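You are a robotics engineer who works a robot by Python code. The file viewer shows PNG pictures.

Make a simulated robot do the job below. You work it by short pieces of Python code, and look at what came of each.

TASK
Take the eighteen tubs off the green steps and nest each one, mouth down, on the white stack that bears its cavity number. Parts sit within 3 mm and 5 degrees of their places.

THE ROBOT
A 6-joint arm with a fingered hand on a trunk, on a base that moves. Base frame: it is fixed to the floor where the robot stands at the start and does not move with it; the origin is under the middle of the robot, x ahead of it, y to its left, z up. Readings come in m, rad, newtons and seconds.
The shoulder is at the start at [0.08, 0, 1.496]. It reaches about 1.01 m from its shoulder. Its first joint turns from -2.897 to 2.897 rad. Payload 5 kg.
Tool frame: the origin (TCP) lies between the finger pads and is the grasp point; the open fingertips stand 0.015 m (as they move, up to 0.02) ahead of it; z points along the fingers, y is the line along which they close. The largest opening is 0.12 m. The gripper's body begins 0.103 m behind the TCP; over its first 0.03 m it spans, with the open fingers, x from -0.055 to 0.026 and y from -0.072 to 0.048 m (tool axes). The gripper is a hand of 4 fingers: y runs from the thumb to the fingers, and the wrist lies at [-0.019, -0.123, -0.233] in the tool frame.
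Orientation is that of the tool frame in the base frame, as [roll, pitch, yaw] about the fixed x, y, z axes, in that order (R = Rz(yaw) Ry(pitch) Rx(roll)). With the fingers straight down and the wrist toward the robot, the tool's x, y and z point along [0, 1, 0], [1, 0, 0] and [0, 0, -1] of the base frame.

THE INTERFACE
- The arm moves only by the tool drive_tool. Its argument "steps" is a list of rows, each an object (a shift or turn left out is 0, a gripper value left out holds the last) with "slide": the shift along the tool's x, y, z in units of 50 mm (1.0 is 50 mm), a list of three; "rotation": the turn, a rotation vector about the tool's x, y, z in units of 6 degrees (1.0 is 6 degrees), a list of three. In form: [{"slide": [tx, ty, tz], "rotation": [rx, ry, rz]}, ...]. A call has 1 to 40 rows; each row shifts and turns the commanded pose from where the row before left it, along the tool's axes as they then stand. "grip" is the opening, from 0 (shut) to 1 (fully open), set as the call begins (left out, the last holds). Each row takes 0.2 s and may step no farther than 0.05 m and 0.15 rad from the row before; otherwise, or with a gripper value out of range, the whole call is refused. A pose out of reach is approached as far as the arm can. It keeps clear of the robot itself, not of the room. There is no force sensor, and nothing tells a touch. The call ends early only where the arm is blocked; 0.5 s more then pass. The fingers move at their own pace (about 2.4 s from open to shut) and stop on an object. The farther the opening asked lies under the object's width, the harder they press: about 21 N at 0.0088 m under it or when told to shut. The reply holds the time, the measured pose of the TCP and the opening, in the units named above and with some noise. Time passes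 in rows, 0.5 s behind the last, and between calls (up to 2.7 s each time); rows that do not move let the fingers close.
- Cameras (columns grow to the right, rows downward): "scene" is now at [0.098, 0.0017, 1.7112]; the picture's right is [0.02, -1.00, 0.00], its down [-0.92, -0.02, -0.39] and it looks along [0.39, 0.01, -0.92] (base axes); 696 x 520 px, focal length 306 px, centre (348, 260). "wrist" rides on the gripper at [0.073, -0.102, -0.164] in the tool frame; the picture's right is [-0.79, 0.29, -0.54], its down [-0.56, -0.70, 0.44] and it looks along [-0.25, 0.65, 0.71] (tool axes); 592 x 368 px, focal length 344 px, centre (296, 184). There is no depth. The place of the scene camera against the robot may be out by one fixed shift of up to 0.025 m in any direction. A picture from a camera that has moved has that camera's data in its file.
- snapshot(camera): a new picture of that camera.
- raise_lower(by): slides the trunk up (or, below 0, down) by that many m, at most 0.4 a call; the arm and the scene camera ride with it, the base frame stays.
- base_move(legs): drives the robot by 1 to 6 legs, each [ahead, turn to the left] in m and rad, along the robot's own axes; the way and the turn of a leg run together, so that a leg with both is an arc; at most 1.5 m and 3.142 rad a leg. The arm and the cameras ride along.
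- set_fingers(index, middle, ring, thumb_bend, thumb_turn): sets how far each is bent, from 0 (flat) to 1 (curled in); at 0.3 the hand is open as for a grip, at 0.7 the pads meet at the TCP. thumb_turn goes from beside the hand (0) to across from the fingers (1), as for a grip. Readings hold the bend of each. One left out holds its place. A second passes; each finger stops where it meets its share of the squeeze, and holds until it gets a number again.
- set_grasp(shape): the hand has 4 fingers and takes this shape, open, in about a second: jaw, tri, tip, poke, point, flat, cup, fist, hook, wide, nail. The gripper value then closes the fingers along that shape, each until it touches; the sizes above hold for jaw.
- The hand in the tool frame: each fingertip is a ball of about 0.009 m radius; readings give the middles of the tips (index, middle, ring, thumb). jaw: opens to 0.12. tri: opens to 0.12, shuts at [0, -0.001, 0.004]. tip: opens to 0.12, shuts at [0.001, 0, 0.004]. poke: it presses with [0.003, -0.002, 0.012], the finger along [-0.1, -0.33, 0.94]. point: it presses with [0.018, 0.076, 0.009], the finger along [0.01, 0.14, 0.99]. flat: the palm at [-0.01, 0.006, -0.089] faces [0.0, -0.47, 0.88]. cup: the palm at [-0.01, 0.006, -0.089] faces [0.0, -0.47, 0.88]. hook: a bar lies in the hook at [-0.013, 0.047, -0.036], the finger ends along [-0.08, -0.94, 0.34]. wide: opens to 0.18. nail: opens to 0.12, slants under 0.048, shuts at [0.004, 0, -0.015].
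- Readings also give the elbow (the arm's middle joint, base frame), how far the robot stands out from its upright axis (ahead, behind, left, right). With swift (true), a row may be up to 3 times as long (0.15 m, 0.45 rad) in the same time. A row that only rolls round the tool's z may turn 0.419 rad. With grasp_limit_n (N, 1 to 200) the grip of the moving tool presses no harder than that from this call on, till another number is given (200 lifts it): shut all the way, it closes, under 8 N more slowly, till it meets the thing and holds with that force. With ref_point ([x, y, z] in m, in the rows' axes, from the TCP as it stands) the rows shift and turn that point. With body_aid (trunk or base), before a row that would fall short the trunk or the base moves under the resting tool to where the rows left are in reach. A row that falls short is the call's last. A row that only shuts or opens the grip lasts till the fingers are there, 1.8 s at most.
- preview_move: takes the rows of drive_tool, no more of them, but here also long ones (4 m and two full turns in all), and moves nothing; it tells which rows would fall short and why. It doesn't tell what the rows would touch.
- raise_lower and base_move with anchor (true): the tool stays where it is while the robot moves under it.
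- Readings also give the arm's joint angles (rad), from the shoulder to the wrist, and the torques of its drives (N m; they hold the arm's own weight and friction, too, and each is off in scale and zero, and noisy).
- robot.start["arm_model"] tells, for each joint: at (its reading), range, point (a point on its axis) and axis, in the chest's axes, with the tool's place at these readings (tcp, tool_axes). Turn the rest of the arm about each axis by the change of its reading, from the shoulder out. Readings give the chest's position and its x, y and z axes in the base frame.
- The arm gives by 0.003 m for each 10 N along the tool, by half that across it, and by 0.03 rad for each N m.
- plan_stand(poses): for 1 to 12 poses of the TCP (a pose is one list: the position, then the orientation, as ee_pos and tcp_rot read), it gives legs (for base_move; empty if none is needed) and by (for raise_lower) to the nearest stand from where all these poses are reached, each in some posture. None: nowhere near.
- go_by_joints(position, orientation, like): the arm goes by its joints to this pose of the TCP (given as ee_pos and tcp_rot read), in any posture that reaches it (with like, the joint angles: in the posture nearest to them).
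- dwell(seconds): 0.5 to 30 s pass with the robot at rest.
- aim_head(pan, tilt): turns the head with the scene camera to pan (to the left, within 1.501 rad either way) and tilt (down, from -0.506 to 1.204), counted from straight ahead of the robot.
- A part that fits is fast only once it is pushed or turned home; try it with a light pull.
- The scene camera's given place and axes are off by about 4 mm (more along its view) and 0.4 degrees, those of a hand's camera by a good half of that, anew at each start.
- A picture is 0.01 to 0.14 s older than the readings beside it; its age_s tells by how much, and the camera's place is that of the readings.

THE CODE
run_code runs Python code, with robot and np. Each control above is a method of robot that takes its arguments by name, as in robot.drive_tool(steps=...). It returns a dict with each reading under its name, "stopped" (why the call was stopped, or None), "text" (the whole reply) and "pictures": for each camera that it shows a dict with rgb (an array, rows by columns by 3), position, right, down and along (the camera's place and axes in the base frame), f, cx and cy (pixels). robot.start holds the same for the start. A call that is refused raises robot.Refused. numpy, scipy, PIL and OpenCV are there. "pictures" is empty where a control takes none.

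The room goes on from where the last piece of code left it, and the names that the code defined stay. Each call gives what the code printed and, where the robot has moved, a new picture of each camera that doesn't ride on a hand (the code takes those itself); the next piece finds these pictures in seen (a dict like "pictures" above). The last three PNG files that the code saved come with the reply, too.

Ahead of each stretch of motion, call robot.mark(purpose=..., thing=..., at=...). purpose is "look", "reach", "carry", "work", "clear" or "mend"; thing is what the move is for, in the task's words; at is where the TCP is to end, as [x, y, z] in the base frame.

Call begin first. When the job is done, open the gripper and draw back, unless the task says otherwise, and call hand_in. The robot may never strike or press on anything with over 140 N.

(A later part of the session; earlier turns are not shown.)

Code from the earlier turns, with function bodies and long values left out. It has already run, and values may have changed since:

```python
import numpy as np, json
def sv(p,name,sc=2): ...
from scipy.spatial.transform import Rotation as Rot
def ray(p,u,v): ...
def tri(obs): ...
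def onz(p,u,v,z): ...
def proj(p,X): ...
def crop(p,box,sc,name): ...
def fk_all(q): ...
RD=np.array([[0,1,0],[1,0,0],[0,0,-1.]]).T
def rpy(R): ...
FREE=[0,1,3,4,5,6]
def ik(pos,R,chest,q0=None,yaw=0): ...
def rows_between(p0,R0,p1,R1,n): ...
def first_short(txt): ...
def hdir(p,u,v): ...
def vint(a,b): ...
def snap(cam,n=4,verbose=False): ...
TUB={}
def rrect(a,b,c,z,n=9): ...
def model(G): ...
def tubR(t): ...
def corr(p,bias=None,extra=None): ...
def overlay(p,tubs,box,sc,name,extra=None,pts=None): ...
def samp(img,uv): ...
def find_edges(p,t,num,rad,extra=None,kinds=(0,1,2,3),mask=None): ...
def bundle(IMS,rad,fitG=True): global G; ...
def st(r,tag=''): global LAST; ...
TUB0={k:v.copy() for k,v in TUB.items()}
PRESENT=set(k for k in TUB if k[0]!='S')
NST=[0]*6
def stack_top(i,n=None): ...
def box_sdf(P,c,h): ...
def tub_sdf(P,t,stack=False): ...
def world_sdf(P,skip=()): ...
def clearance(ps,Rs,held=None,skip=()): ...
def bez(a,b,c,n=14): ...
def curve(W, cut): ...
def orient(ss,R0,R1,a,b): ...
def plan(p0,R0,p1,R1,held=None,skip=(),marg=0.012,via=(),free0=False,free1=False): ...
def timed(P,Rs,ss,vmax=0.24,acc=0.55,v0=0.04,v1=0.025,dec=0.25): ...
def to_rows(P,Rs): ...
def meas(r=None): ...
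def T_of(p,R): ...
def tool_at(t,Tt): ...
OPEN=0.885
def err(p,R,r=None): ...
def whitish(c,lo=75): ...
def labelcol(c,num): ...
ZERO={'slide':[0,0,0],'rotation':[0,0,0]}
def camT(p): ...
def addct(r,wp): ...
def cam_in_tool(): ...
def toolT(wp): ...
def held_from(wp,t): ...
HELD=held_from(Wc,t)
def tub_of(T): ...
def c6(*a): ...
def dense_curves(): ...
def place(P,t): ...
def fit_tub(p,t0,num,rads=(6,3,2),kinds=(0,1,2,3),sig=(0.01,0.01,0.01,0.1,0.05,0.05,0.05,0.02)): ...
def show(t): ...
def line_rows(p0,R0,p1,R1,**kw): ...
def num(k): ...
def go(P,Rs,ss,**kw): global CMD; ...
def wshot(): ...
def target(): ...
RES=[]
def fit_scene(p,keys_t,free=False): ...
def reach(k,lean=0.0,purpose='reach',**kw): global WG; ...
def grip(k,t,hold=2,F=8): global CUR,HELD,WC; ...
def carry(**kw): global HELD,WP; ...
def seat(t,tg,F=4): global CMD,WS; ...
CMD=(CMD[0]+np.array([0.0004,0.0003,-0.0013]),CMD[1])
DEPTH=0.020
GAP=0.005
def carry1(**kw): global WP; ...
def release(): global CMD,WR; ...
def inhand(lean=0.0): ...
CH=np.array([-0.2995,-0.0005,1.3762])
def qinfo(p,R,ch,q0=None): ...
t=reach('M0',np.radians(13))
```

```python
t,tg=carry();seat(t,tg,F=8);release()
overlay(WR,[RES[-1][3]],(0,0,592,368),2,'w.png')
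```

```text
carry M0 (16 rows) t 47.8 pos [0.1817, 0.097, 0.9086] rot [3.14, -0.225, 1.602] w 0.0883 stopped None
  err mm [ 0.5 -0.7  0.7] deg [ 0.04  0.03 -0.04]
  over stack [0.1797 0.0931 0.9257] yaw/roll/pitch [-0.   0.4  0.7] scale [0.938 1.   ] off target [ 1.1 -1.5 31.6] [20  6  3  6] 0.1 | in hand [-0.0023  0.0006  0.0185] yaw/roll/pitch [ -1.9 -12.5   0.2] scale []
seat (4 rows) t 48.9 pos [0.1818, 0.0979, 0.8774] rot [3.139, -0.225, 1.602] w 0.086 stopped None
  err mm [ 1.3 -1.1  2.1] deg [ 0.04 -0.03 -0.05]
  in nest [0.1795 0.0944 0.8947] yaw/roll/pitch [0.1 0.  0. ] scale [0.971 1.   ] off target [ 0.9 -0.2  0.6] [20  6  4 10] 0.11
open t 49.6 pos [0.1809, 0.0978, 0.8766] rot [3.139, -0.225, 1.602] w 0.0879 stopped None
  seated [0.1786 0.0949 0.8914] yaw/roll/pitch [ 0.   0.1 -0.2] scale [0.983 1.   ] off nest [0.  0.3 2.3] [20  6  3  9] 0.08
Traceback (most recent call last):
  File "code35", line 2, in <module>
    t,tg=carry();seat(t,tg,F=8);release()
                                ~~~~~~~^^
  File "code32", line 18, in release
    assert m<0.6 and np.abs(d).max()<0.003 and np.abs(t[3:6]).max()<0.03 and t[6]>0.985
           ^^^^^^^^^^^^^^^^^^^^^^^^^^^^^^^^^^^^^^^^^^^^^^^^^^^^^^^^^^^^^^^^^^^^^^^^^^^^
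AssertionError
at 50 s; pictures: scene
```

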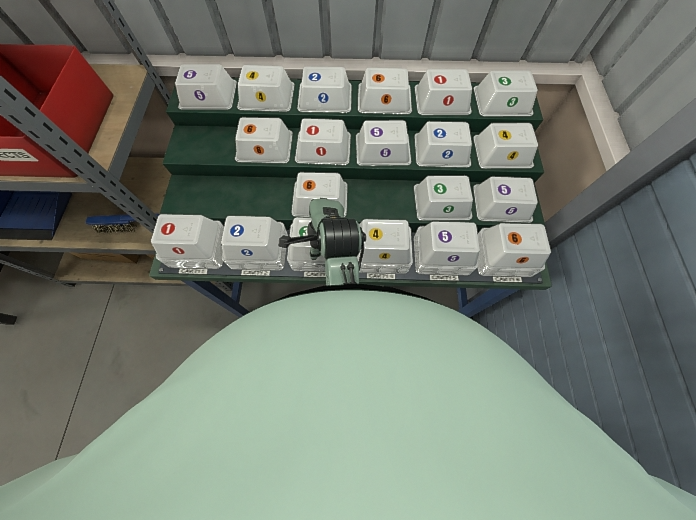

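```python
NST[2]-=1;RES.pop()
def release():
    global CMD,WR
    c=num(CUR)-1
    robot.mark(purpose='clear',thing='tub %d on the stack of cavity %d'%(c+1,c+1),at=CMD[0].tolist())
    r=robot.drive_tool(steps=[ZERO],grip=OPEN);st(r,'open')
    NST[c]+=1;WR=wshot();tg=stack_top(c);t,n,m=fit_tub(WR,tg,c+1,sig=(.01,.01,.005,.1,.05,.05,.02,1e-3))
    d=t[:3]-tg[:3];print('  seated',show(t),'off nest',(d*1000).round(1),n,m);RES.append((CUR,c,NST[c],t))
    assert m<0.6 and np.abs(d).max()<0.003 and np.abs(t[3:6]).max()<0.03 and t[6]>0.988 and r['grip_width']>0.098
release()
overlay(WR,[RES[-1][3]],(0,0,592,368),2,'w.png')
```

```text
open t 50.3 pos [0.1809, 0.0979, 0.8769] rot [3.14, -0.225, 1.602] w 0.104 stopped None
  seated [0.1785 0.0951 0.889 ] yaw/roll/pitch [0.1 0.2 0.1] scale [0.993 1.   ] off nest [-0.1  0.5 -0.1] [20  7  4  9] 0.1
at 50 s; pictures: scene, w.png
```

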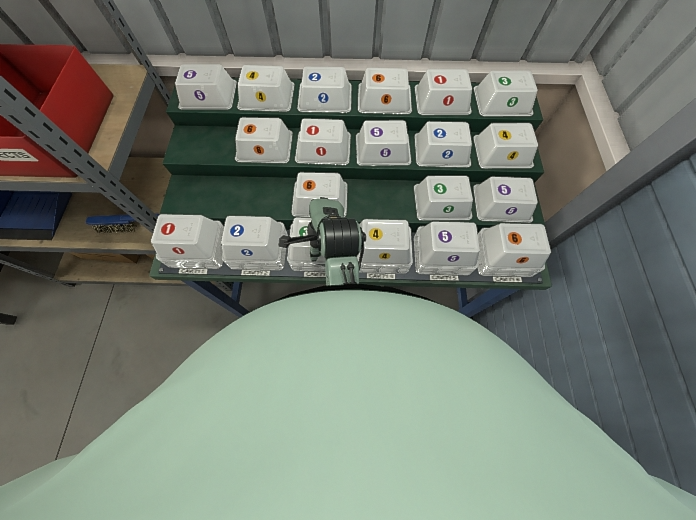

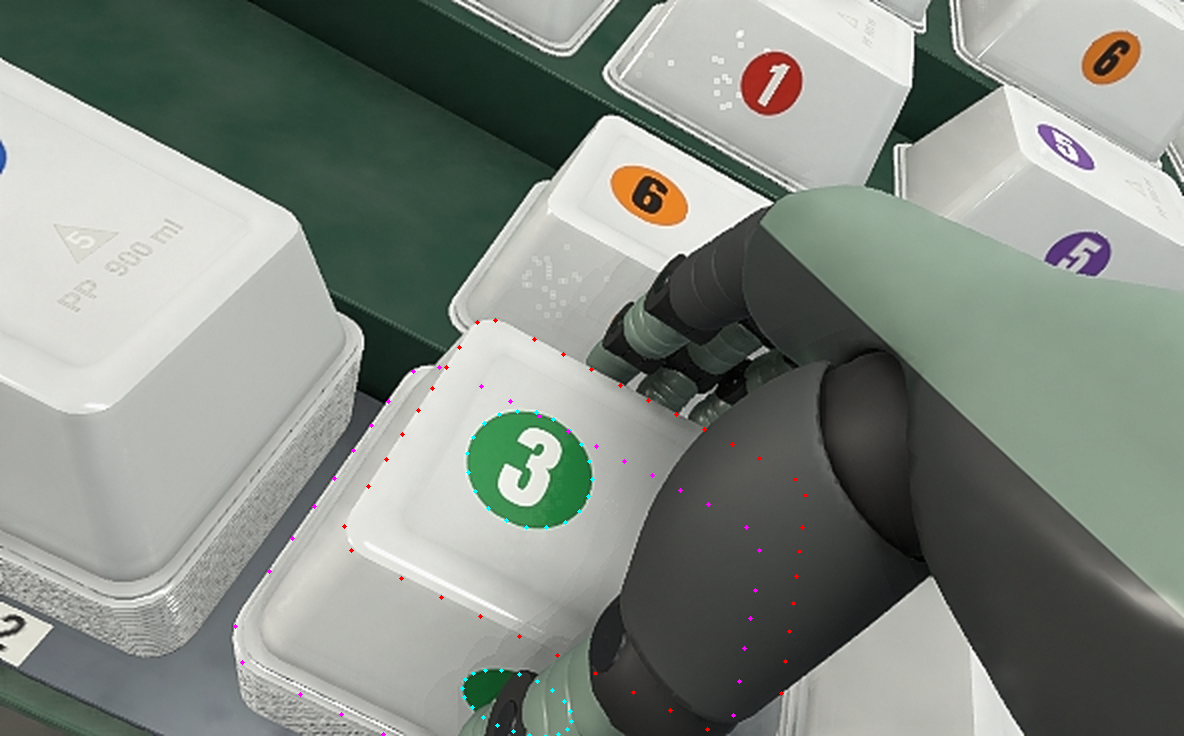

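```python
def grip(k,t,hold=2,F=8):
    global HELD,WC,CUR
    CUR=k;c=num(k)-1
    robot.mark(purpose='carry',thing='tub %d to the stack of cavity %d'%(c+1,c+1),at=(stack_top(c,NST[c]+1)[:3]+[0.003,0.004,GAP-DEPTH]).tolist())
    r=robot.drive_tool(steps=[ZERO]*(1+hold),grip=0.0,grasp_limit_n=F);st(r,'close')
    WC=wshot();t0=t.copy();t0[0]-=0.002;t0[6]=0.97;t2,n,m=fit_tub(WC,t0,num(k),sig=(.01,.01,.001,.1,.02,.02,.03,.002))
    HELD=held_from(WC,t2);print('  held',show(t2),n,m,'| in hand',show(tub_of(T_of([0,0,0],RD)@HELD)))
    PRESENT.discard(k)
    assert m<0.6 and n[0]>12 and 0.084<r['grip_width']<0.101 and t2[6]<0.98
def cycle(k,lean=0.0):
    t=reach(k,np.radians(lean));grip(k,t);carry1();release();print()
cycle('N2');cycle('N5')
overlay(WR,[RES[-1][3]],(0,0,592,368),2,'w.png')
```

```text
reach N2 (9 rows) t 52.6 pos [0.3283, 0.1022, 0.8654] rot [3.136, -0.003, 1.582] w 0.1035 stopped None
  err mm [-0.2  0.6  1. ] deg [ 0.17 -0.32  0.23]
  seen [0.3276 0.0983 0.8837] yaw/roll/pitch [-0.   0.1  0.1] scale [] off map [ 0.6  0.7 -0.7] [20  9  7 14] 0.14
close t 53.9 pos [0.3296, 0.1027, 0.8649] rot [3.141, -0.003, 1.582] w 0.0917 stopped None
  held [0.3269 0.0981 0.8847] yaw/roll/pitch [-0.5  0.1  0. ] scale [0.961 1.   ] [20  6  7 15] 0.13 | in hand [-0.0018 -0.0034  0.0196] yaw/roll/pitch [-1.3 -0.2  0.1] scale []
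carry N2 (19 rows) t 58.1 pos [0.1808, -0.4408, 0.8761] rot [3.137, -0.003, 1.593] w 0.0871 stopped None
  err mm [0.4 0.5 1.6] deg [-0.   -0.17 -0.06]
   torques [-1.37, 21.76, -0.63, 10.51, 1.1, 0.74, 0.01]
  in nest [ 0.1791 -0.446   0.8948] yaw/roll/pitch [ 0.1 -0.   0.4] scale [0.971 1.   ] off target [ 0.5 -1.2  0.7] [20  6  3 10] 0.11 | in hand [-0.0023 -0.0036  0.0191] yaw/roll/pitch [-1.3 -0.1  0.6] scale []
open t 59.5 pos [0.1817, -0.4423, 0.8737] rot [3.138, -0.003, 1.593] w 0.1058 stopped None
  seated [ 0.1787 -0.4444  0.8886] yaw/roll/pitch [-0.  -0.   0.1] scale [0.996 1.   ] off nest [ 0.1  0.4 -0.5] [20  8  3 10] 0.12

reach N5 (9 rows) t 61.7 pos [0.3294, -0.441, 0.8667] rot [3.137, 0.002, 1.551] w 0.1057 stopped None
  err mm [ 0.3 -1.8  2.5] deg [-0.12 -0.26 -0.27]
  seen [ 0.328  -0.4431  0.8847] yaw/roll/pitch [-0.9 -0.1 -0. ] scale [] off map [0.4 0.1 0.5] [20  7  8 14] 0.11
close t 63.3 pos [0.3293, -0.44, 0.8658] rot [-3.139, -0.001, 1.553] w 0.0931 stopped None
  held [ 0.3259 -0.4448  0.8847] yaw/roll/pitch [-1.5  0.   0. ] scale [0.96 1.  ] [20  6  8 14] 0.1 | in hand [-0.0041 -0.0037  0.02  ] yaw/roll/pitch [-0.4 -0.1 -0.1] scale []
carry N5 (12 rows) t 66.1 pos [0.1837, -0.2612, 0.8756] rot [-3.14, 0.0, 1.58] w 0.0872 stopped None
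  err mm [1.1 0.1 1.5] deg [-0.07  0.    0.11]
   torques [-0.11, 13.82, -0.45, 9.69, 0.74, 0.97, -0.05]
  in nest [ 0.1792 -0.2657  0.8952] yaw/roll/pitch [ 0.1 -0.   0.3] scale [0.967 1.   ] off target [ 0.6 -0.7  1.1] [20  5  3 10] 0.11 | in hand [-0.0045 -0.0037  0.0203] yaw/roll/pitch [-0.4 -0.1  0.1] scale []
open t 67.4 pos [0.1841, -0.261, 0.8751] rot [-3.14, 0.0, 1.578] w 0.1046 stopped None
  seated [ 0.1791 -0.266   0.888 ] yaw/roll/pitch [0.1 0.1 0.1] scale [1.001 1.   ] off nest [ 0.5 -1.  -1.1] [20  8  2 10] 0.1
at 67 s; pictures: scene, w.png
```

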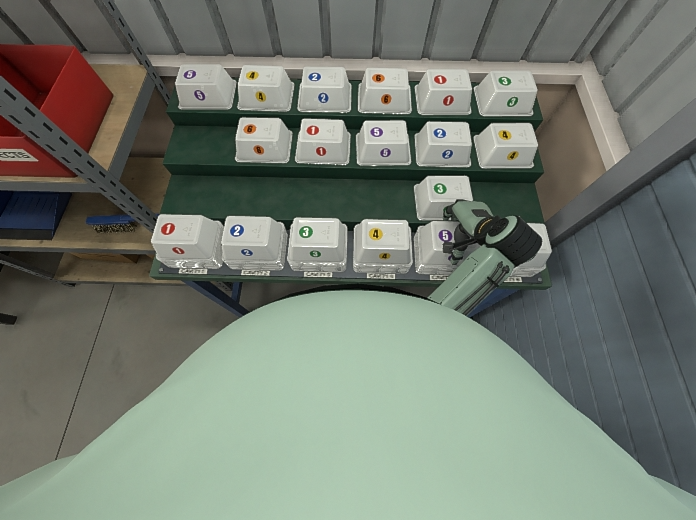

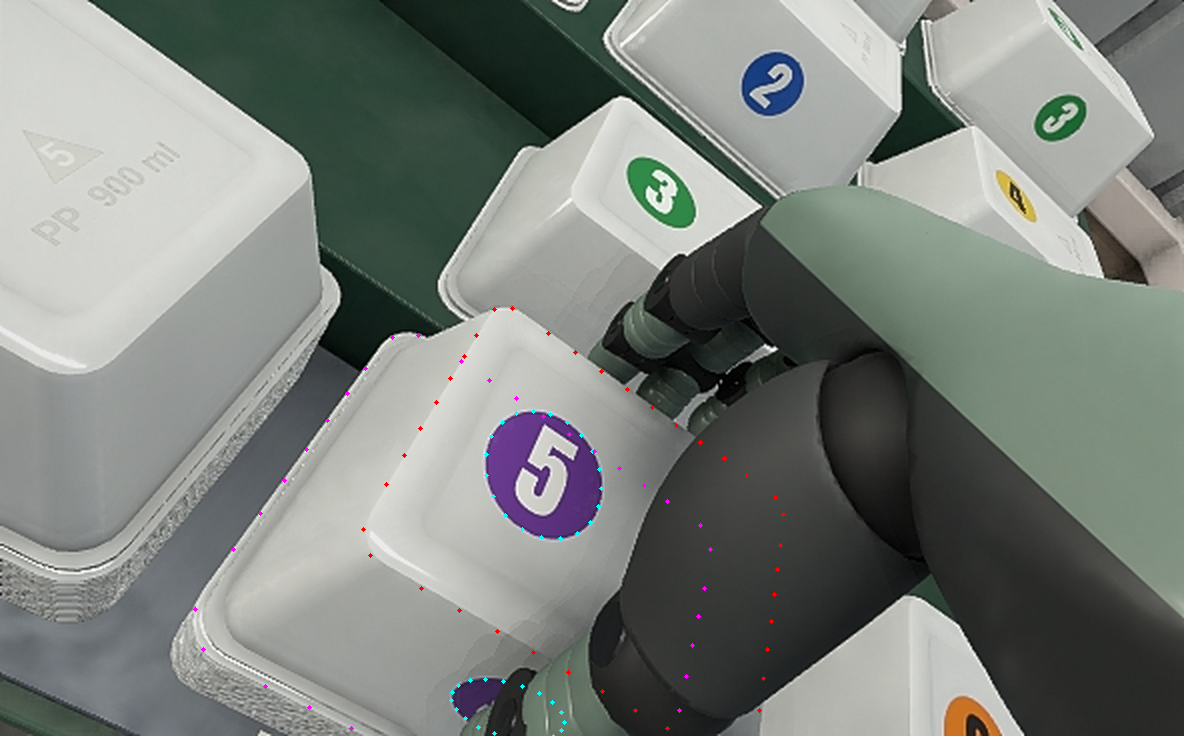

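```python
CMD=(CMD[0]+np.array([0.0004,-0.0002,0.0008]),CMD[1])
cycle('N4');cycle('M2')
overlay(WR,[RES[-1][3]],(0,0,592,368),2,'w.png')
```

```text
reach N4 (9 rows) t 69.7 pos [0.3294, -0.2613, 0.8652] rot [3.134, -0.001, 1.613] w 0.1037 stopped None
  err mm [0.8 0.3 0.9] deg [ 0.08 -0.43  0.15]
  seen [ 0.3273 -0.2653  0.8851] yaw/roll/pitch [ 2.2 -0.1 -0. ] scale [] off map [0.  0.3 0.8] [20  8  9 14] 0.11
close t 71.0 pos [0.3292, -0.2615, 0.8652] rot [3.139, -0.004, 1.614] w 0.0899 stopped None
  held [ 0.3268 -0.2651  0.8847] yaw/roll/pitch [ 1.7  0.  -0. ] scale [0.96 1.  ] [20  6  8 14] 0.11 | in hand [-0.0025 -0.004   0.02  ] yaw/roll/pitch [-0.6 -0.2  0.2] scale []
carry N4 (15 rows) t 74.5 pos [0.1813, 0.0997, 0.8788] rot [3.137, -0.007, 1.585] w 0.0869 stopped None
  err mm [ 0.2  1.  -0.1] deg [ 0.19 -0.07  0.14]
   torques [-1.02, 7.03, -1.58, 10.0, -0.26, 1.26, -0.09]
  in nest [0.1782 0.0944 0.8983] yaw/roll/pitch [ 0.  -0.1  0.4] scale [0.971 1.   ] off target [-0.4 -0.2 -0.6] [20  6  8 11] 0.13 | in hand [-0.0027 -0.0041  0.0189] yaw/roll/pitch [-0.7 -0.3  0.6] scale []
open t 75.8 pos [0.1814, 0.0995, 0.8785] rot [3.137, -0.007, 1.585] w 0.1041 stopped None
  seated [0.1778 0.0941 0.8936] yaw/roll/pitch [ 0.1 -0.1  0.1] scale [0.988 1.   ] off nest [-0.8 -0.5 -0.3] [20  8  7 11] 0.1
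Traceback (most recent call last):
  File "code38", line 3, in <module>
    cycle('N4');cycle('M2')
    ~~~~~^^^^^^
  File "code37", line 12, in cycle
    t=reach(k,np.radians(lean));grip(k,t);carry1();release();print()
                                                   ~~~~~~~^^
  File "code36", line 10, in release
    assert m<0.6 and np.abs(d).max()<0.003 and np.abs(t[3:6]).max()<0.03 and t[6]>0.988 and r['grip_width']>0.098
           ^^^^^^^^^^^^^^^^^^^^^^^^^^^^^^^^^^^^^^^^^^^^^^^^^^^^^^^^^^^^^^^^^^^^^^^^^^^^^^^^^^^^^^^^^^^^^^^^^^^^^^
AssertionError
at 76 s; pictures: scene
```

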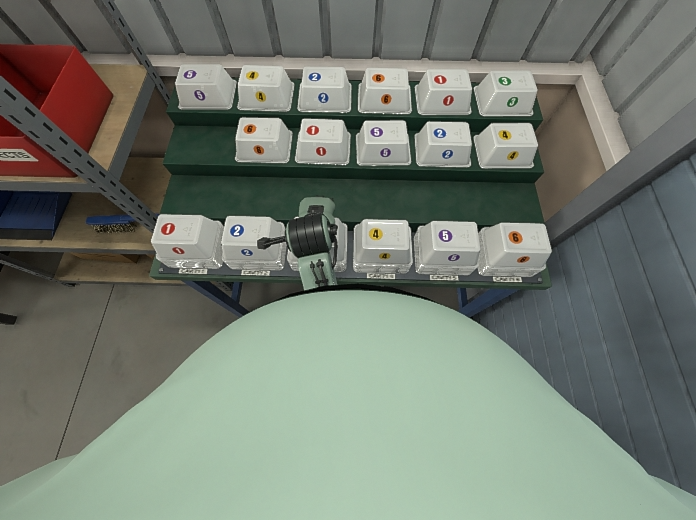

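```python
for kinds in ((0,),(0,1),(0,1,3),(0,1,2,3)):
    t,n,m=fit_tub(WR,stack_top(2),3,kinds=kinds,sig=(.01,.01,.002,.1,.005,.005,.03,1e-3));print(kinds,show(t),n,m)
t,n,m=fit_tub(WG,TUB['N4'],3,sig=(.01,.01,.005,.1,.05,.05,.02,1e-3));print('before grip',show(t),n,m)
print([ (r[0],round(r[3][6],3)) for r in RES],WR['age_s'],LAST['fingertips'])
overlay(WR,[np.r_[RES[-1][3][:6],1,1]],(60,130,400,368),5,'a.png')
```

```text
(0,) [0.1778 0.0942 0.8939] yaw/roll/pitch [ 0.5 -0.  -0. ] scale [0.982 1.   ] [20  0  0  0] 0.05
(0, 1) [0.1777 0.0941 0.8937] yaw/roll/pitch [ 0.  -0.1  0.2] scale [0.984 1.   ] [20  8  0  0] 0.13
(0, 1, 3) [0.1777 0.0941 0.8937] yaw/roll/pitch [ 0.  -0.   0.2] scale [0.986 1.   ] [20  8  0 12] 0.09
(0, 1, 2, 3) [0.1778 0.0941 0.8936] yaw/roll/pitch [ 0.1 -0.1  0.1] scale [0.988 1.   ] [20  8  7 11] 0.1
before grip [ 0.3273 -0.2653  0.8851] yaw/roll/pitch [ 2.2 -0.1 -0. ] scale [1. 1.] [20  8  9 14] 0.11
[('N3', np.float64(1.0)), ('N1', np.float64(0.999)), ('M0', np.float64(0.993)), ('N2', np.float64(0.996)), ('N5', np.float64(1.001)), ('N4', np.float64(0.988))] 0.049 [[0.0081, 0.0627, 0.0044], [-0.0143, 0.0623, 0.0034], [-0.0356, 0.0617, 0.0003], [-0.0005, -0.0626, 0.003]]
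at 76 s; pictures: a.png
```

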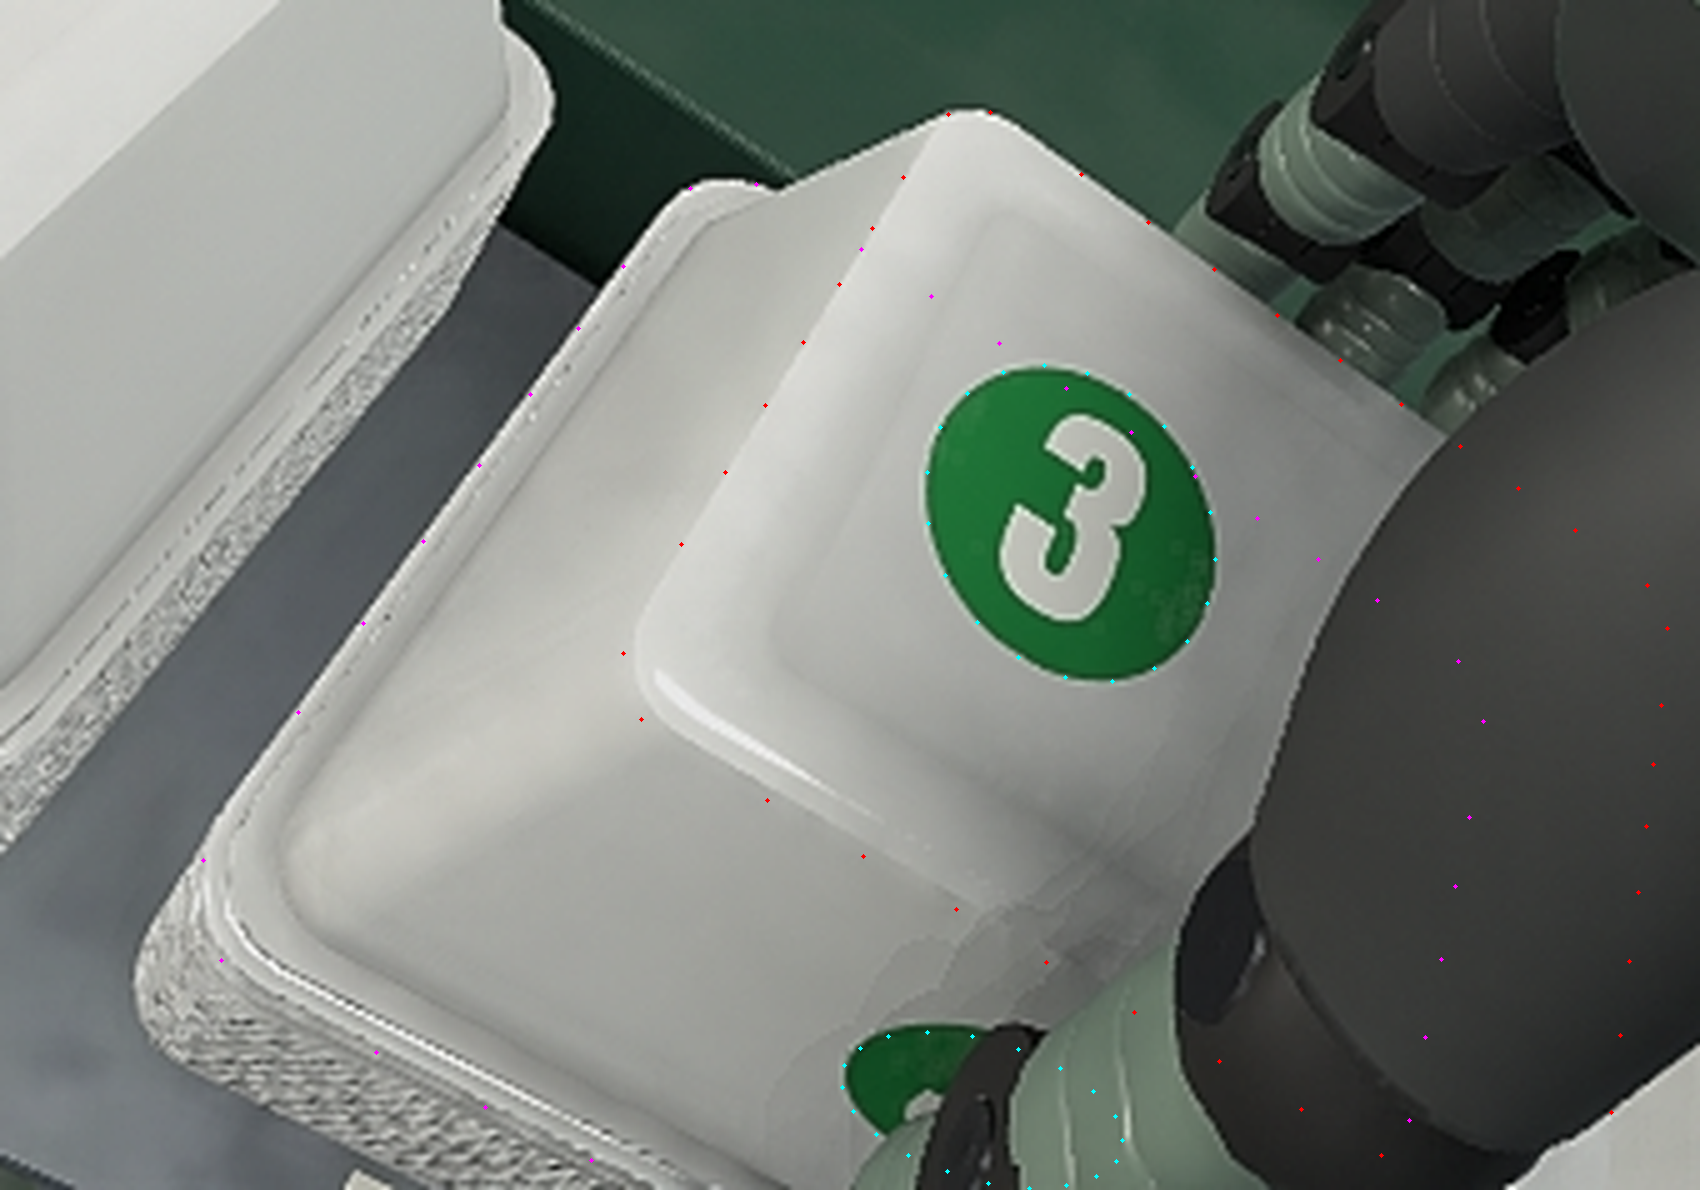

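```python
def release():
    global CMD,WR
    c=num(CUR)-1
    robot.mark(purpose='clear',thing='tub %d on the stack of cavity %d'%(c+1,c+1),at=CMD[0].tolist())
    r=robot.drive_tool(steps=[ZERO],grip=OPEN);st(r,'open')
    NST[c]+=1;WR=wshot();tg=stack_top(c);t,n,m=fit_tub(WR,tg,c+1,sig=(.01,.01,.005,.1,.05,.05,.02,1e-3))
    d=t[:3]-tg[:3];print('  seated',show(t),'off nest',(d*1000).round(1),n,m);RES.append((CUR,c,NST[c],t))
    assert m<0.6 and np.abs(d).max()<0.003 and np.abs(t[3:6]).max()<0.03 and t[6]>0.98 and r['grip_width']>0.098
def stacks_check(p,cols=range(6)):
    for c in cols:
        t,n,m=fit_tub(p,stack_top(c),c+1,rads=(1.8,1.5),kinds=(0,1,2),sig=(.01,.01,.0002,.1,.002,.002,.05,1e-3));print('stack',c+1,NST[c],show(t),((t[:3]-stack_top(c)[:3])*1000).round(1),n,m)
cycle('M2')
Sx=snap('scene',4);stacks_check(Sx,range(1,6));crop(Sx,(220,200,560,290),5,'a.png')
overlay(WR,[RES[-1][3]],(0,0,592,368),2,'w.png')
```

```text
reach M2 (12 rows) t 78.7 pos [0.4803, 0.0959, 0.9161] rot [3.132, 0.0, 1.556] w 0.1035 stopped None
  err mm [ 1.6 -1.3  2. ] deg [-0.01 -0.55  0.04]
  seen [0.477  0.0938 0.9342] yaw/roll/pitch [-1.   0.   0.1] scale [] off map [-0.1  0.6  0.1] [20  8  8 14] 0.13
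close t 80.0 pos [0.4793, 0.0972, 0.9135] rot [-3.14, 0.0, 1.554] w 0.0892 stopped None
  held [0.4778 0.0926 0.9342] yaw/roll/pitch [-1.4 -0.   0. ] scale [0.959 1.   ] [20  6  8 15] 0.13 | in hand [-0.0024 -0.0037  0.0201] yaw/roll/pitch [-0.5 -0.   0.1] scale []
carry M2 (17 rows) t 83.9 pos [0.1813, 0.4584, 0.8793] rot [3.139, -0.002, 1.583] w 0.0881 stopped None
  err mm [0.3 0.4 0.5] deg [ 0.08 -0.08  0.21]
   torques [-0.71, 20.37, -1.5, 10.31, -0.89, 0.85, -0.06]
  in nest [0.1781 0.4517 0.8971] yaw/roll/pitch [ 0.1 -0.   0.3] scale [0.969 1.   ] off target [-0.5 -2.5 -1.8] [20  6  7  9] 0.14 | in hand [-0.0028 -0.0039  0.0191] yaw/roll/pitch [-0.6 -0.   0.3] scale []
open t 85.1 pos [0.1814, 0.4583, 0.8788] rot [3.139, -0.002, 1.583] w 0.1046 stopped None
  seated [0.1782 0.4519 0.8921] yaw/roll/pitch [ 0.1 -0.1  0.1] scale [0.995 1.   ] off nest [-0.4 -2.3 -1.8] [20  8  6  9] 0.11

stack 2 1 [0.1778 0.2731 0.8891] yaw/roll/pitch [-0.1 -0.  -0. ] scale [0.997 1.   ] [-0.8 -1.3 -0. ] [16 13 19  0] 0.09
stack 3 2 [0.178  0.094  0.8939] yaw/roll/pitch [-0.1 -0.   0. ] scale [0.983 1.   ] [-0.6 -0.6 -0. ] [17 14 13  0] 0.08
stack 4 1 [ 0.1779 -0.0856  0.8891] yaw/roll/pitch [-0. -0.  0.] scale [0.997 1.   ] [-0.7 -0.4  0. ] [20 17 13  0] 0.11
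stack 5 1 [ 0.1779 -0.265   0.8891] yaw/roll/pitch [0. 0. 0.] scale [0.995 1.   ] [-0.7  0.  -0. ] [17 14 14  0] 0.1
stack 6 1 [ 0.1781 -0.4445  0.8891] yaw/roll/pitch [ 0.2  0.  -0. ] scale [0.998 1.   ] [-0.5  0.3 -0. ] [20 19 20  0] 0.09
at 85 s; pictures: scene, a.png, w.png
```

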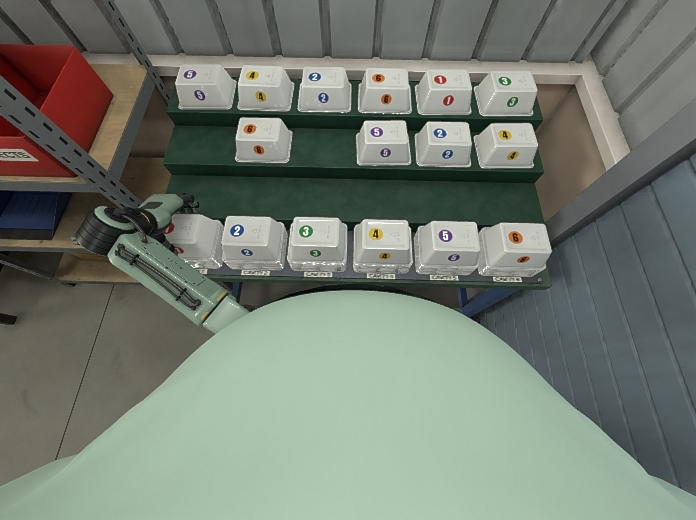

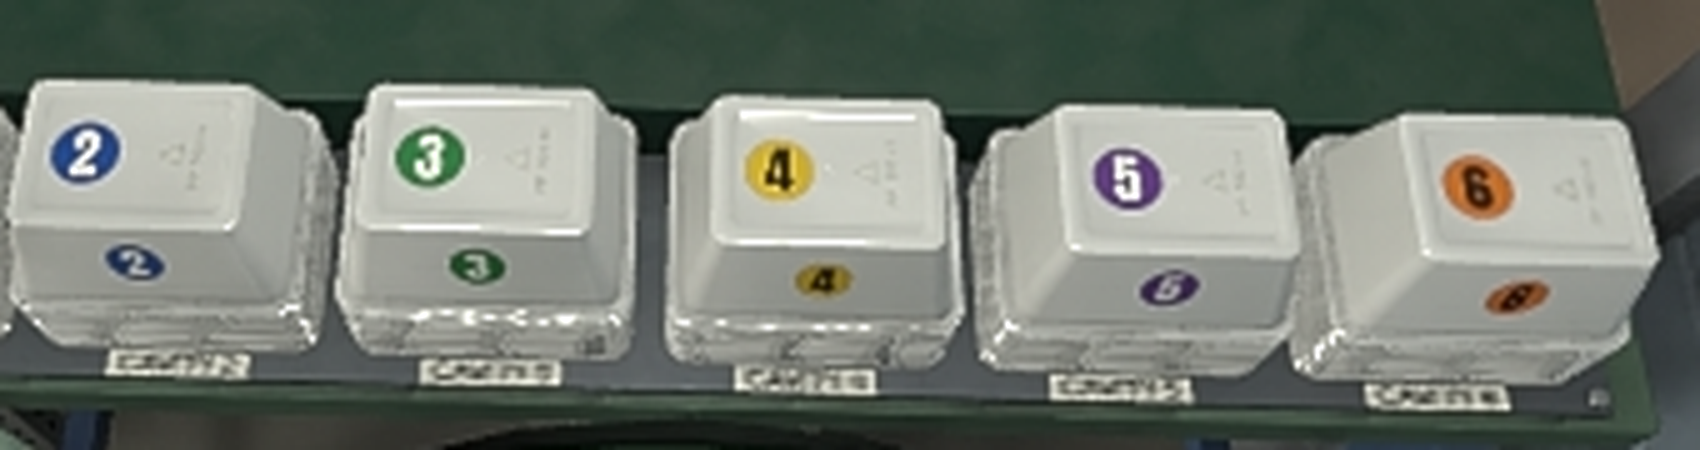

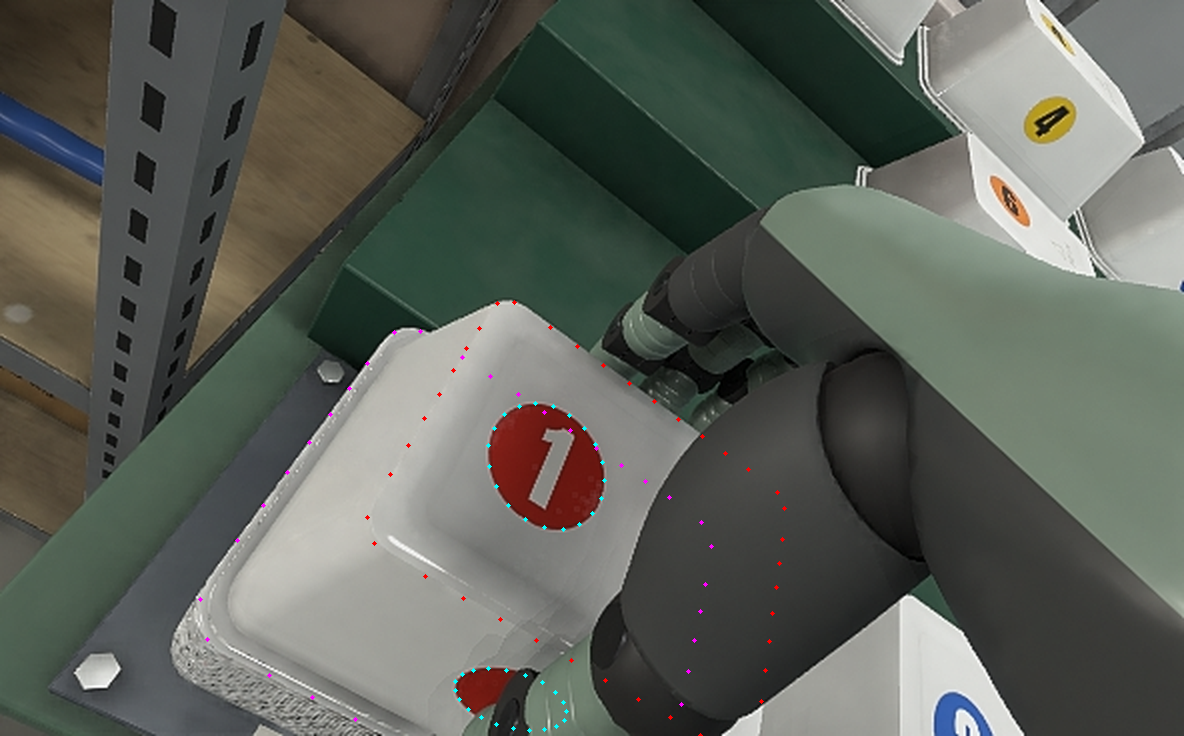

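```python
TUB0['S0'][1]=0.4530;TUB0['S1'][1]=0.2738;TUB0['S2'][1]=0.0944;PITCH=0.0045
t=reach('M1');grip('M1',t,hold=3,F=6);t,tg=carry();seat(t,tg,F=6);release()
overlay(WR,[RES[-1][3]],(0,0,592,368),2,'w.png')
```

```text
reach M1 (13 rows) t 88.1 pos [0.4787, 0.2743, 0.9154] rot [3.135, -0.002, 1.574] w 0.1045 stopped None
  err mm [ 0.2 -0.9  1.3] deg [ 0.12 -0.38  0.13]
  seen [0.4775 0.2717 0.9341] yaw/roll/pitch [-0.1 -0.   0.2] scale [] off map [ 0.5  0.5 -0. ] [20  9  5 14] 0.11
close t 89.6 pos [0.4784, 0.2749, 0.9137] rot [3.141, -0.002, 1.577] w 0.0911 stopped None
  held [0.4759 0.2709 0.9342] yaw/roll/pitch [-0.9  0.1  0. ] scale [0.964 1.   ] [20  6  6 15] 0.1 | in hand [-0.002  -0.0038  0.0206] yaw/roll/pitch [-1.  -0.   0.1] scale []
carry M1 (22 rows) t 94.4 pos [0.1823, -0.442, 0.9102] rot [3.142, -0.002, 1.588] w 0.0911 stopped None
  err mm [ 1.8 -1.   0.2] deg [ 0.09  0.13 -0.07]
  over stack [ 0.1804 -0.4463  0.9301] yaw/roll/pitch [0.4 0.7 0.2] scale [0.951 1.   ] off target [ 1.8 -1.5 31.8] [20  6  8  9] 0.13 | in hand [-0.0023 -0.0048  0.0196] yaw/roll/pitch [-0.5  0.6  0.3] scale []
seat (4 rows) t 95.5 pos [0.1801, -0.441, 0.877] rot [3.14, -0.002, 1.588] w 0.0882 stopped None
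  err mm [ 1.2 -1.2 -0.2] deg [ 0.09  0.01 -0.07]
  in nest [ 0.1787 -0.4441  0.8973] yaw/roll/pitch [ 0.1 -0.1 -0.2] scale [0.979 1.   ] off target [ 0.1  0.7 -1. ] [20  6  7 10] 0.1
open t 96.9 pos [0.1795, -0.4411, 0.8773] rot [3.142, -0.002, 1.588] w 0.105 stopped None
  seated [ 0.1792 -0.4451  0.8926] yaw/roll/pitch [ 0.  -0.   0.2] scale [1.001 1.   ] off nest [ 0.6 -0.3 -0.7] [20  8  8 10] 0.15
at 97 s; pictures: scene, w.png
```

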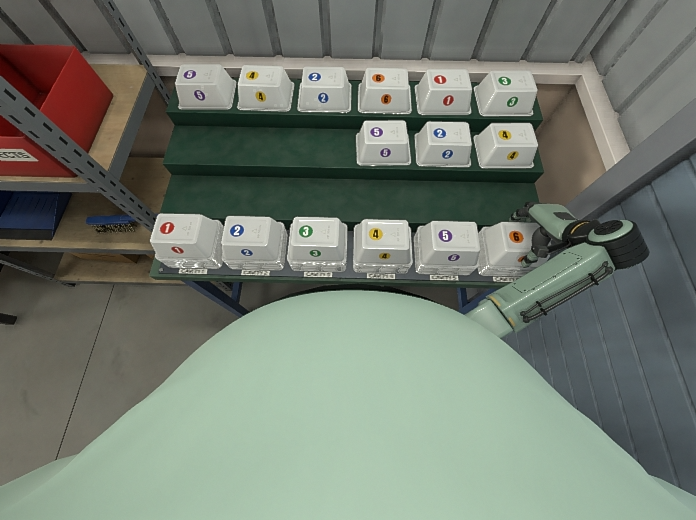

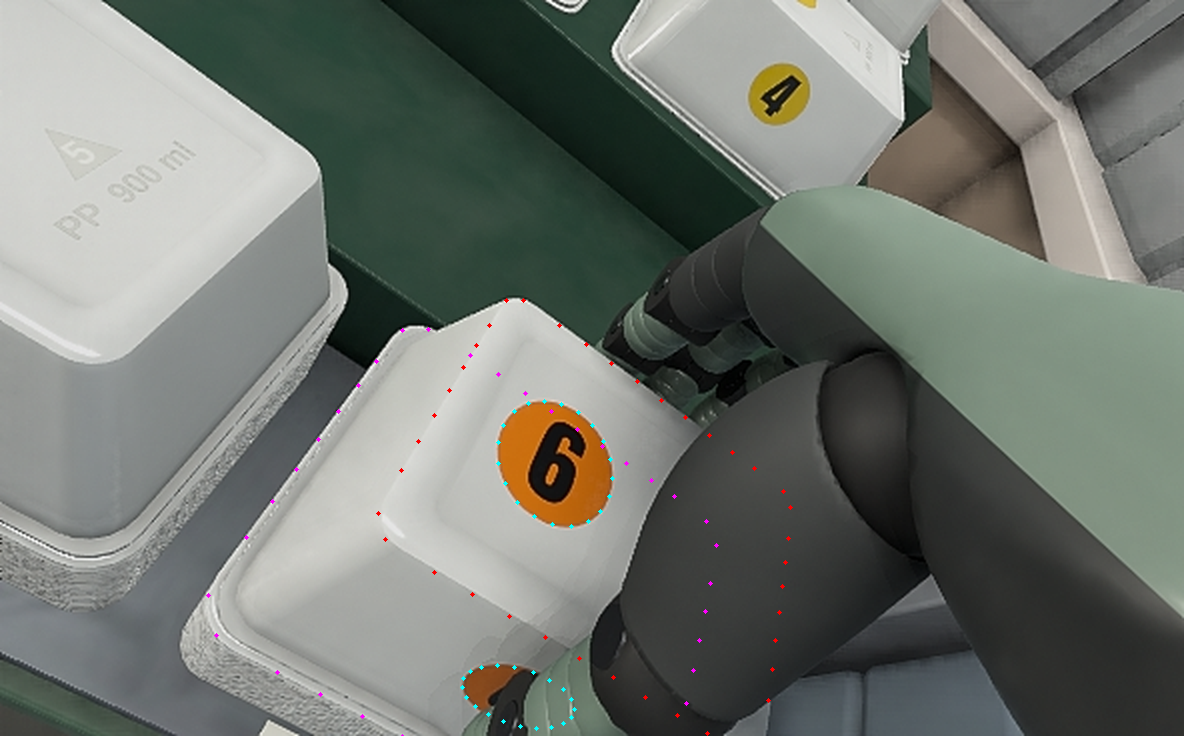

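```python
CMD=(CMD[0]+np.array([0.0005,-0.0004,0.0]),CMD[1])
t=reach('M5',np.radians(-16));grip('M5',t,hold=3,F=6)
overlay(WC,[np.r_[tub_of(toolT(WC)@HELD),0.965,1]],(0,0,592,368),2,'w.png');print(LAST['fingertips'])
```

```text
reach M5 (12 rows) t 99.8 pos [0.4792, -0.4367, 0.9135] rot [3.136, 0.284, 1.611] w 0.1044 stopped None
  err mm [0.6 1.2 1.8] deg [-0.26 -0.32  0.22]
  seen [ 0.4766 -0.4463  0.9348] yaw/roll/pitch [ 2.  -0.2 -0.2] scale [] off map [-0.8 -0.4  0.5] [18  6  6 15] 0.12
close t 100.9 pos [0.478, -0.4379, 0.9122] rot [-3.141, 0.281, 1.614] w 0.0929 stopped None
  held [ 0.4763 -0.4463  0.936 ] yaw/roll/pitch [ 2.  -0.2 -0. ] scale [0.973 1.   ] [18  3  7 15] 0.11 | in hand [-0.002  -0.0147  0.0203] yaw/roll/pitch [-0.4 15.9  0.1] scale []
[[0.008, 0.0567, 0.0055], [-0.0147, 0.0563, 0.0053], [-0.0357, 0.0541, -0.0009], [-0.0001, -0.0558, 0.0041]]
at 101 s; pictures: scene, w.png
```

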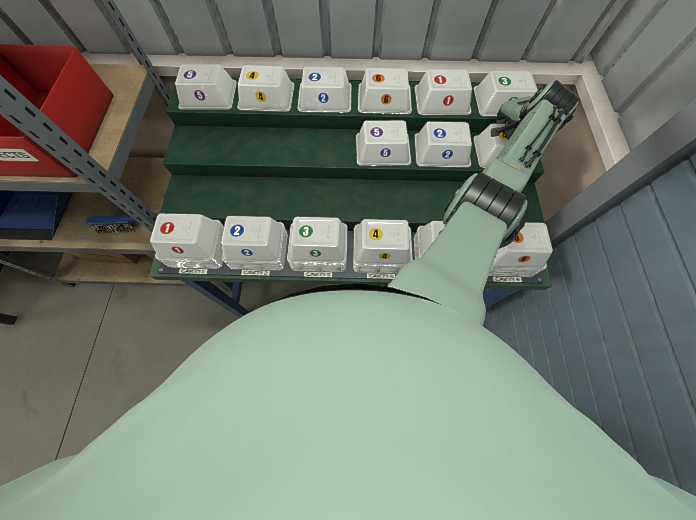

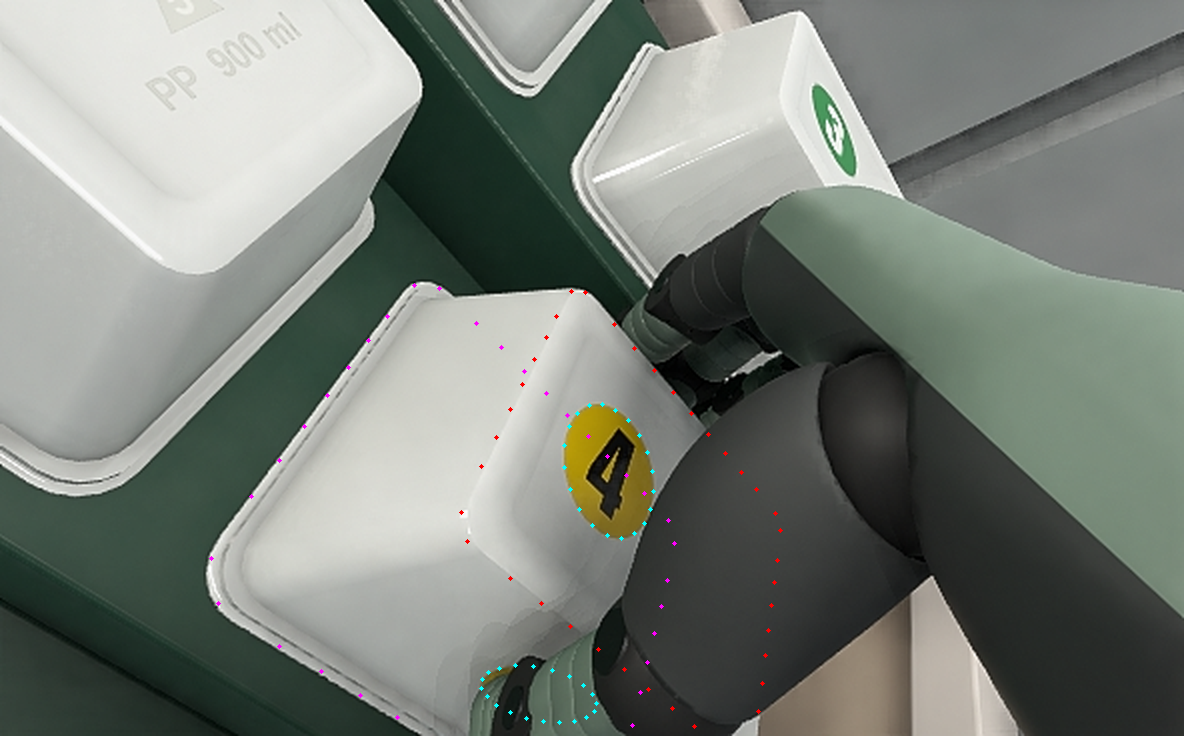

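```python
t,tg=carry();seat(t,tg,F=6);release()
overlay(WR,[RES[-1][3]],(0,0,592,368),2,'w.png')
```

```text
carry M5 (16 rows) t 104.6 pos [0.1813, -0.0771, 0.9056] rot [-3.135, 0.277, 1.579] w 0.0936 stopped None
  err mm [ 0.7 -0.5 -1.5] deg [ 0.04  0.35 -0.05]
  over stack [ 0.1797 -0.0842  0.9285] yaw/roll/pitch [ 0.1 -0.5  0. ] scale [0.953 1.   ] off target [ 1.1  1.  30.2] [20  3  5  5] 0.14 | in hand [-0.0016 -0.0142  0.0196] yaw/roll/pitch [-0.3 15.4 -0.1] scale []
seat (4 rows) t 105.8 pos [0.18, -0.077, 0.875] rot [-3.135, 0.277, 1.579] w 0.0936 stopped None
  err mm [ 0.5  0.3 -0.9] deg [ 0.04  0.35 -0.05]
  in nest [ 0.1788 -0.0844  0.8965] yaw/roll/pitch [-0.1 -0.1 -0.2] scale [0.981 1.   ] off target [ 0.2  0.8 -1.8] [20  3  6  6] 0.17
open t 107.0 pos [0.18, -0.077, 0.8749] rot [-3.137, 0.277, 1.58] w 0.1075 stopped None
  seated [ 0.1793 -0.0849  0.8927] yaw/roll/pitch [ 0.3 -0.   0.1] scale [1.003 1.   ] off nest [ 0.7  0.3 -0.6] [20  6  6  5] 0.16
at 107 s; pictures: scene, w.png
```

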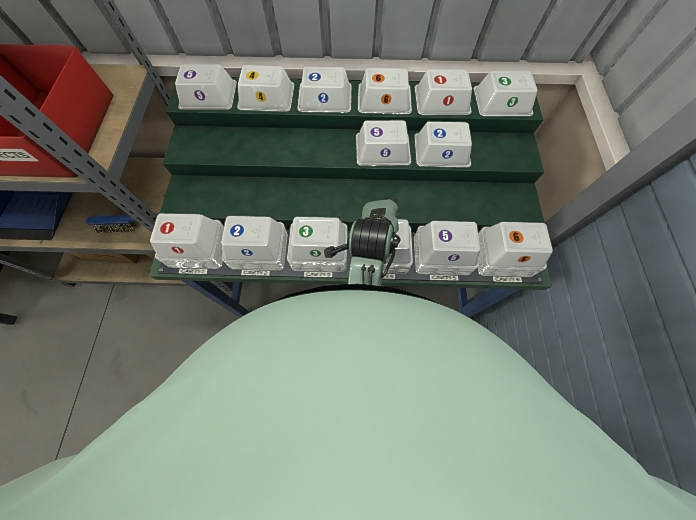

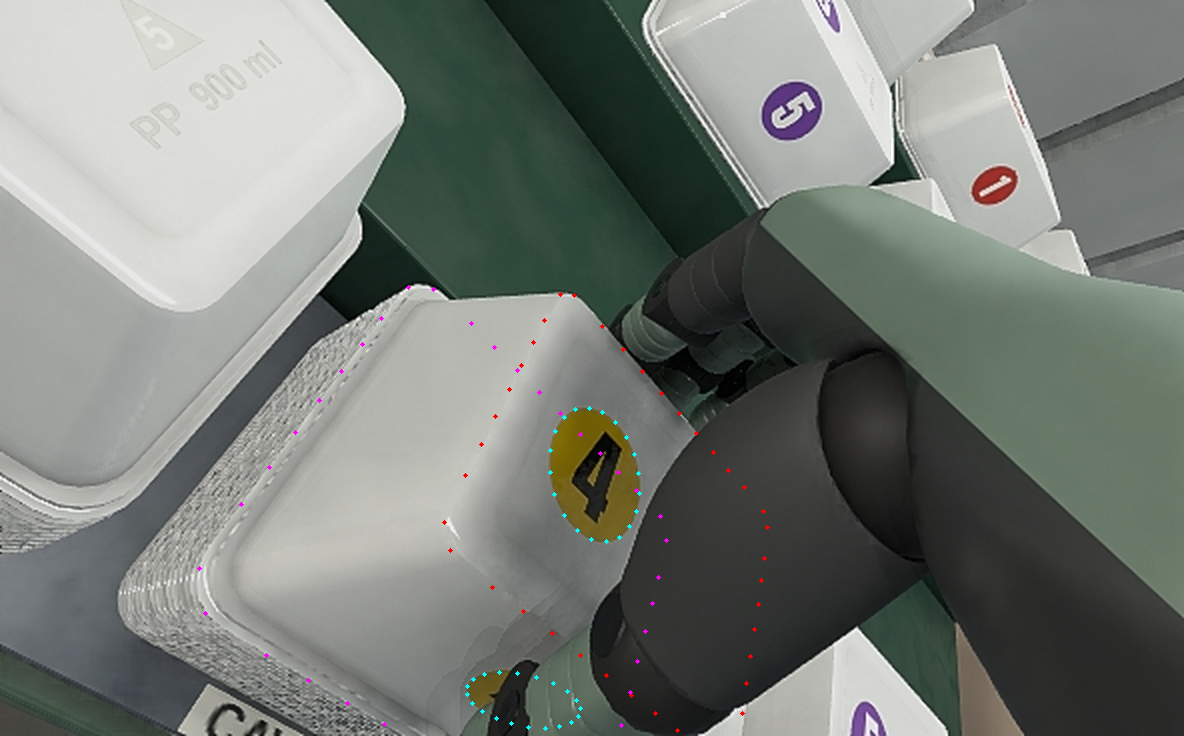

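```python
PITCH=0.0042
def cycle(k,lean=0.0,rk={},ck={}):
    t=reach(k,np.radians(lean),**rk);grip(k,t,hold=3,F=6);carry1(**ck);release();print()
cycle('M3');cycle('M4')
Sx=snap('scene',4);stacks_check(Sx,range(2,6))
overlay(WR,[RES[-1][3]],(0,0,592,368),2,'w.png')
```

```text
reach M3 (12 rows) t 109.8 pos [0.4789, -0.0817, 0.9158] rot [3.135, -0.002, 1.612] w 0.1062 stopped None
  err mm [0.4 1.1 1.7] deg [ 0.13 -0.37  0.06]
  seen [ 0.4775 -0.0871  0.934 ] yaw/roll/pitch [ 2.2 -0.1  0. ] scale [] off map [ 0.3 -0.3 -0.1] [20  6  8 14] 0.1
close t 111.3 pos [0.4795, -0.0813, 0.9156] rot [-3.141, 0.001, 1.611] w 0.0933 stopped None
  held [ 0.4761 -0.0855  0.935 ] yaw/roll/pitch [ 1.6  0.1 -0. ] scale [0.972 1.001] [20  6  8 14] 0.13 | in hand [-0.0048 -0.0049  0.02  ] yaw/roll/pitch [-0.7  0.   0. ] scale []
carry M3 (14 rows) t 114.5 pos [0.183, -0.2593, 0.8773] rot [3.139, -0.001, 1.588] w 0.0932 stopped None
  err mm [-0.4  0.8 -0.4] deg [ 0.09 -0.1   0.21]
   torques [-1.26, 13.82, -0.54, 10.82, 0.82, 1.05, -0.07]
  in nest [ 0.1783 -0.265   0.8967] yaw/roll/pitch [ 0.  -0.1  0.2] scale [0.98 1.  ] off target [-0.3  0.  -1. ] [20  6  7 10] 0.11 | in hand [-0.0052 -0.0053  0.0188] yaw/roll/pitch [-0.8  0.   0.2] scale []
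open t 115.7 pos [0.1834, -0.2593, 0.8773] rot [3.141, 0.001, 1.588] w 0.1088 stopped None
  seated [ 0.1782 -0.2654  0.8931] yaw/roll/pitch [0.1 0.  0. ] scale [1.002 1.   ] off nest [-0.4 -0.4  0.4] [20  6  7  9] 0.08

reach M4 (12 rows) t 118.6 pos [0.4792, -0.2584, 0.9154] rot [3.139, 0.003, 1.571] w 0.1067 stopped None
  err mm [0.4 1.8 1.3] deg [-0.17 -0.15 -0.03]
  seen [ 0.4772 -0.2644  0.9343] yaw/roll/pitch [-0.1 -0.2  0.1] scale [] off map [-0.1 -0.2  0.2] [20  6  9 14] 0.11
close t 120.1 pos [0.4803, -0.2596, 0.9139] rot [3.14, 0.003, 1.571] w 0.0935 stopped None
  held [ 0.4757 -0.2646  0.9351] yaw/roll/pitch [-1.1 -0.1  0.1] scale [0.967 1.   ] [20  5  9 14] 0.09 | in hand [-0.0041 -0.0056  0.0206] yaw/roll/pitch [-1.1  0.1  0.1] scale []
carry M4 (19 rows) t 124.4 pos [0.183, 0.2804, 0.8767] rot [-3.14, 0.003, 1.589] w 0.094 stopped None
  err mm [ 0.4  1.  -0.4] deg [-0.08  0.21 -0.09]
   torques [-0.67, 13.25, -2.09, 9.38, -0.62, 0.94, -0.05]
  in nest [0.1782 0.2741 0.8924] yaw/roll/pitch [0.1 0.  0.1] scale [0.991 1.   ] off target [-0.4  0.3 -5.3] [20  6  8 10] 0.12 | in hand [-0.0044 -0.0059  0.017 ] yaw/roll/pitch [-1.   0.1 -0. ] scale []
open t 125.6 pos [0.1828, 0.2803, 0.8762] rot [-3.14, 0.003, 1.589] w 0.1074 stopped None
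  seated [0.178  0.2738 0.8915] yaw/roll/pitch [0.1 0.  0.1] scale [1.001 1.   ] off nest [-0.6  0.  -1.2] [20  6  8  9] 0.09

stack 3 2 [0.1786 0.0942 0.8927] yaw/roll/pitch [ 0.1 -0.   0. ] scale [0.986 1.   ] [ 0.  -0.2 -0. ] [16 14 13  0] 0.08
stack 4 2 [ 0.178  -0.0855  0.8927] yaw/roll/pitch [0.2 0.  0. ] scale [0.996 1.   ] [-0.6 -0.3  0. ] [20 18 13  0] 0.11
stack 5 2 [ 0.1783 -0.265   0.8927] yaw/roll/pitch [-0.1  0.   0. ] scale [0.998 1.   ] [-0.3 -0.  -0. ] [17 14 14  0] 0.09
stack 6 2 [ 0.178  -0.4446  0.8927] yaw/roll/pitch [-0. -0.  0.] scale [0.996 1.   ] [-0.6  0.2  0. ] [20 20 20  0] 0.13
at 126 s; pictures: scene, w.png
```

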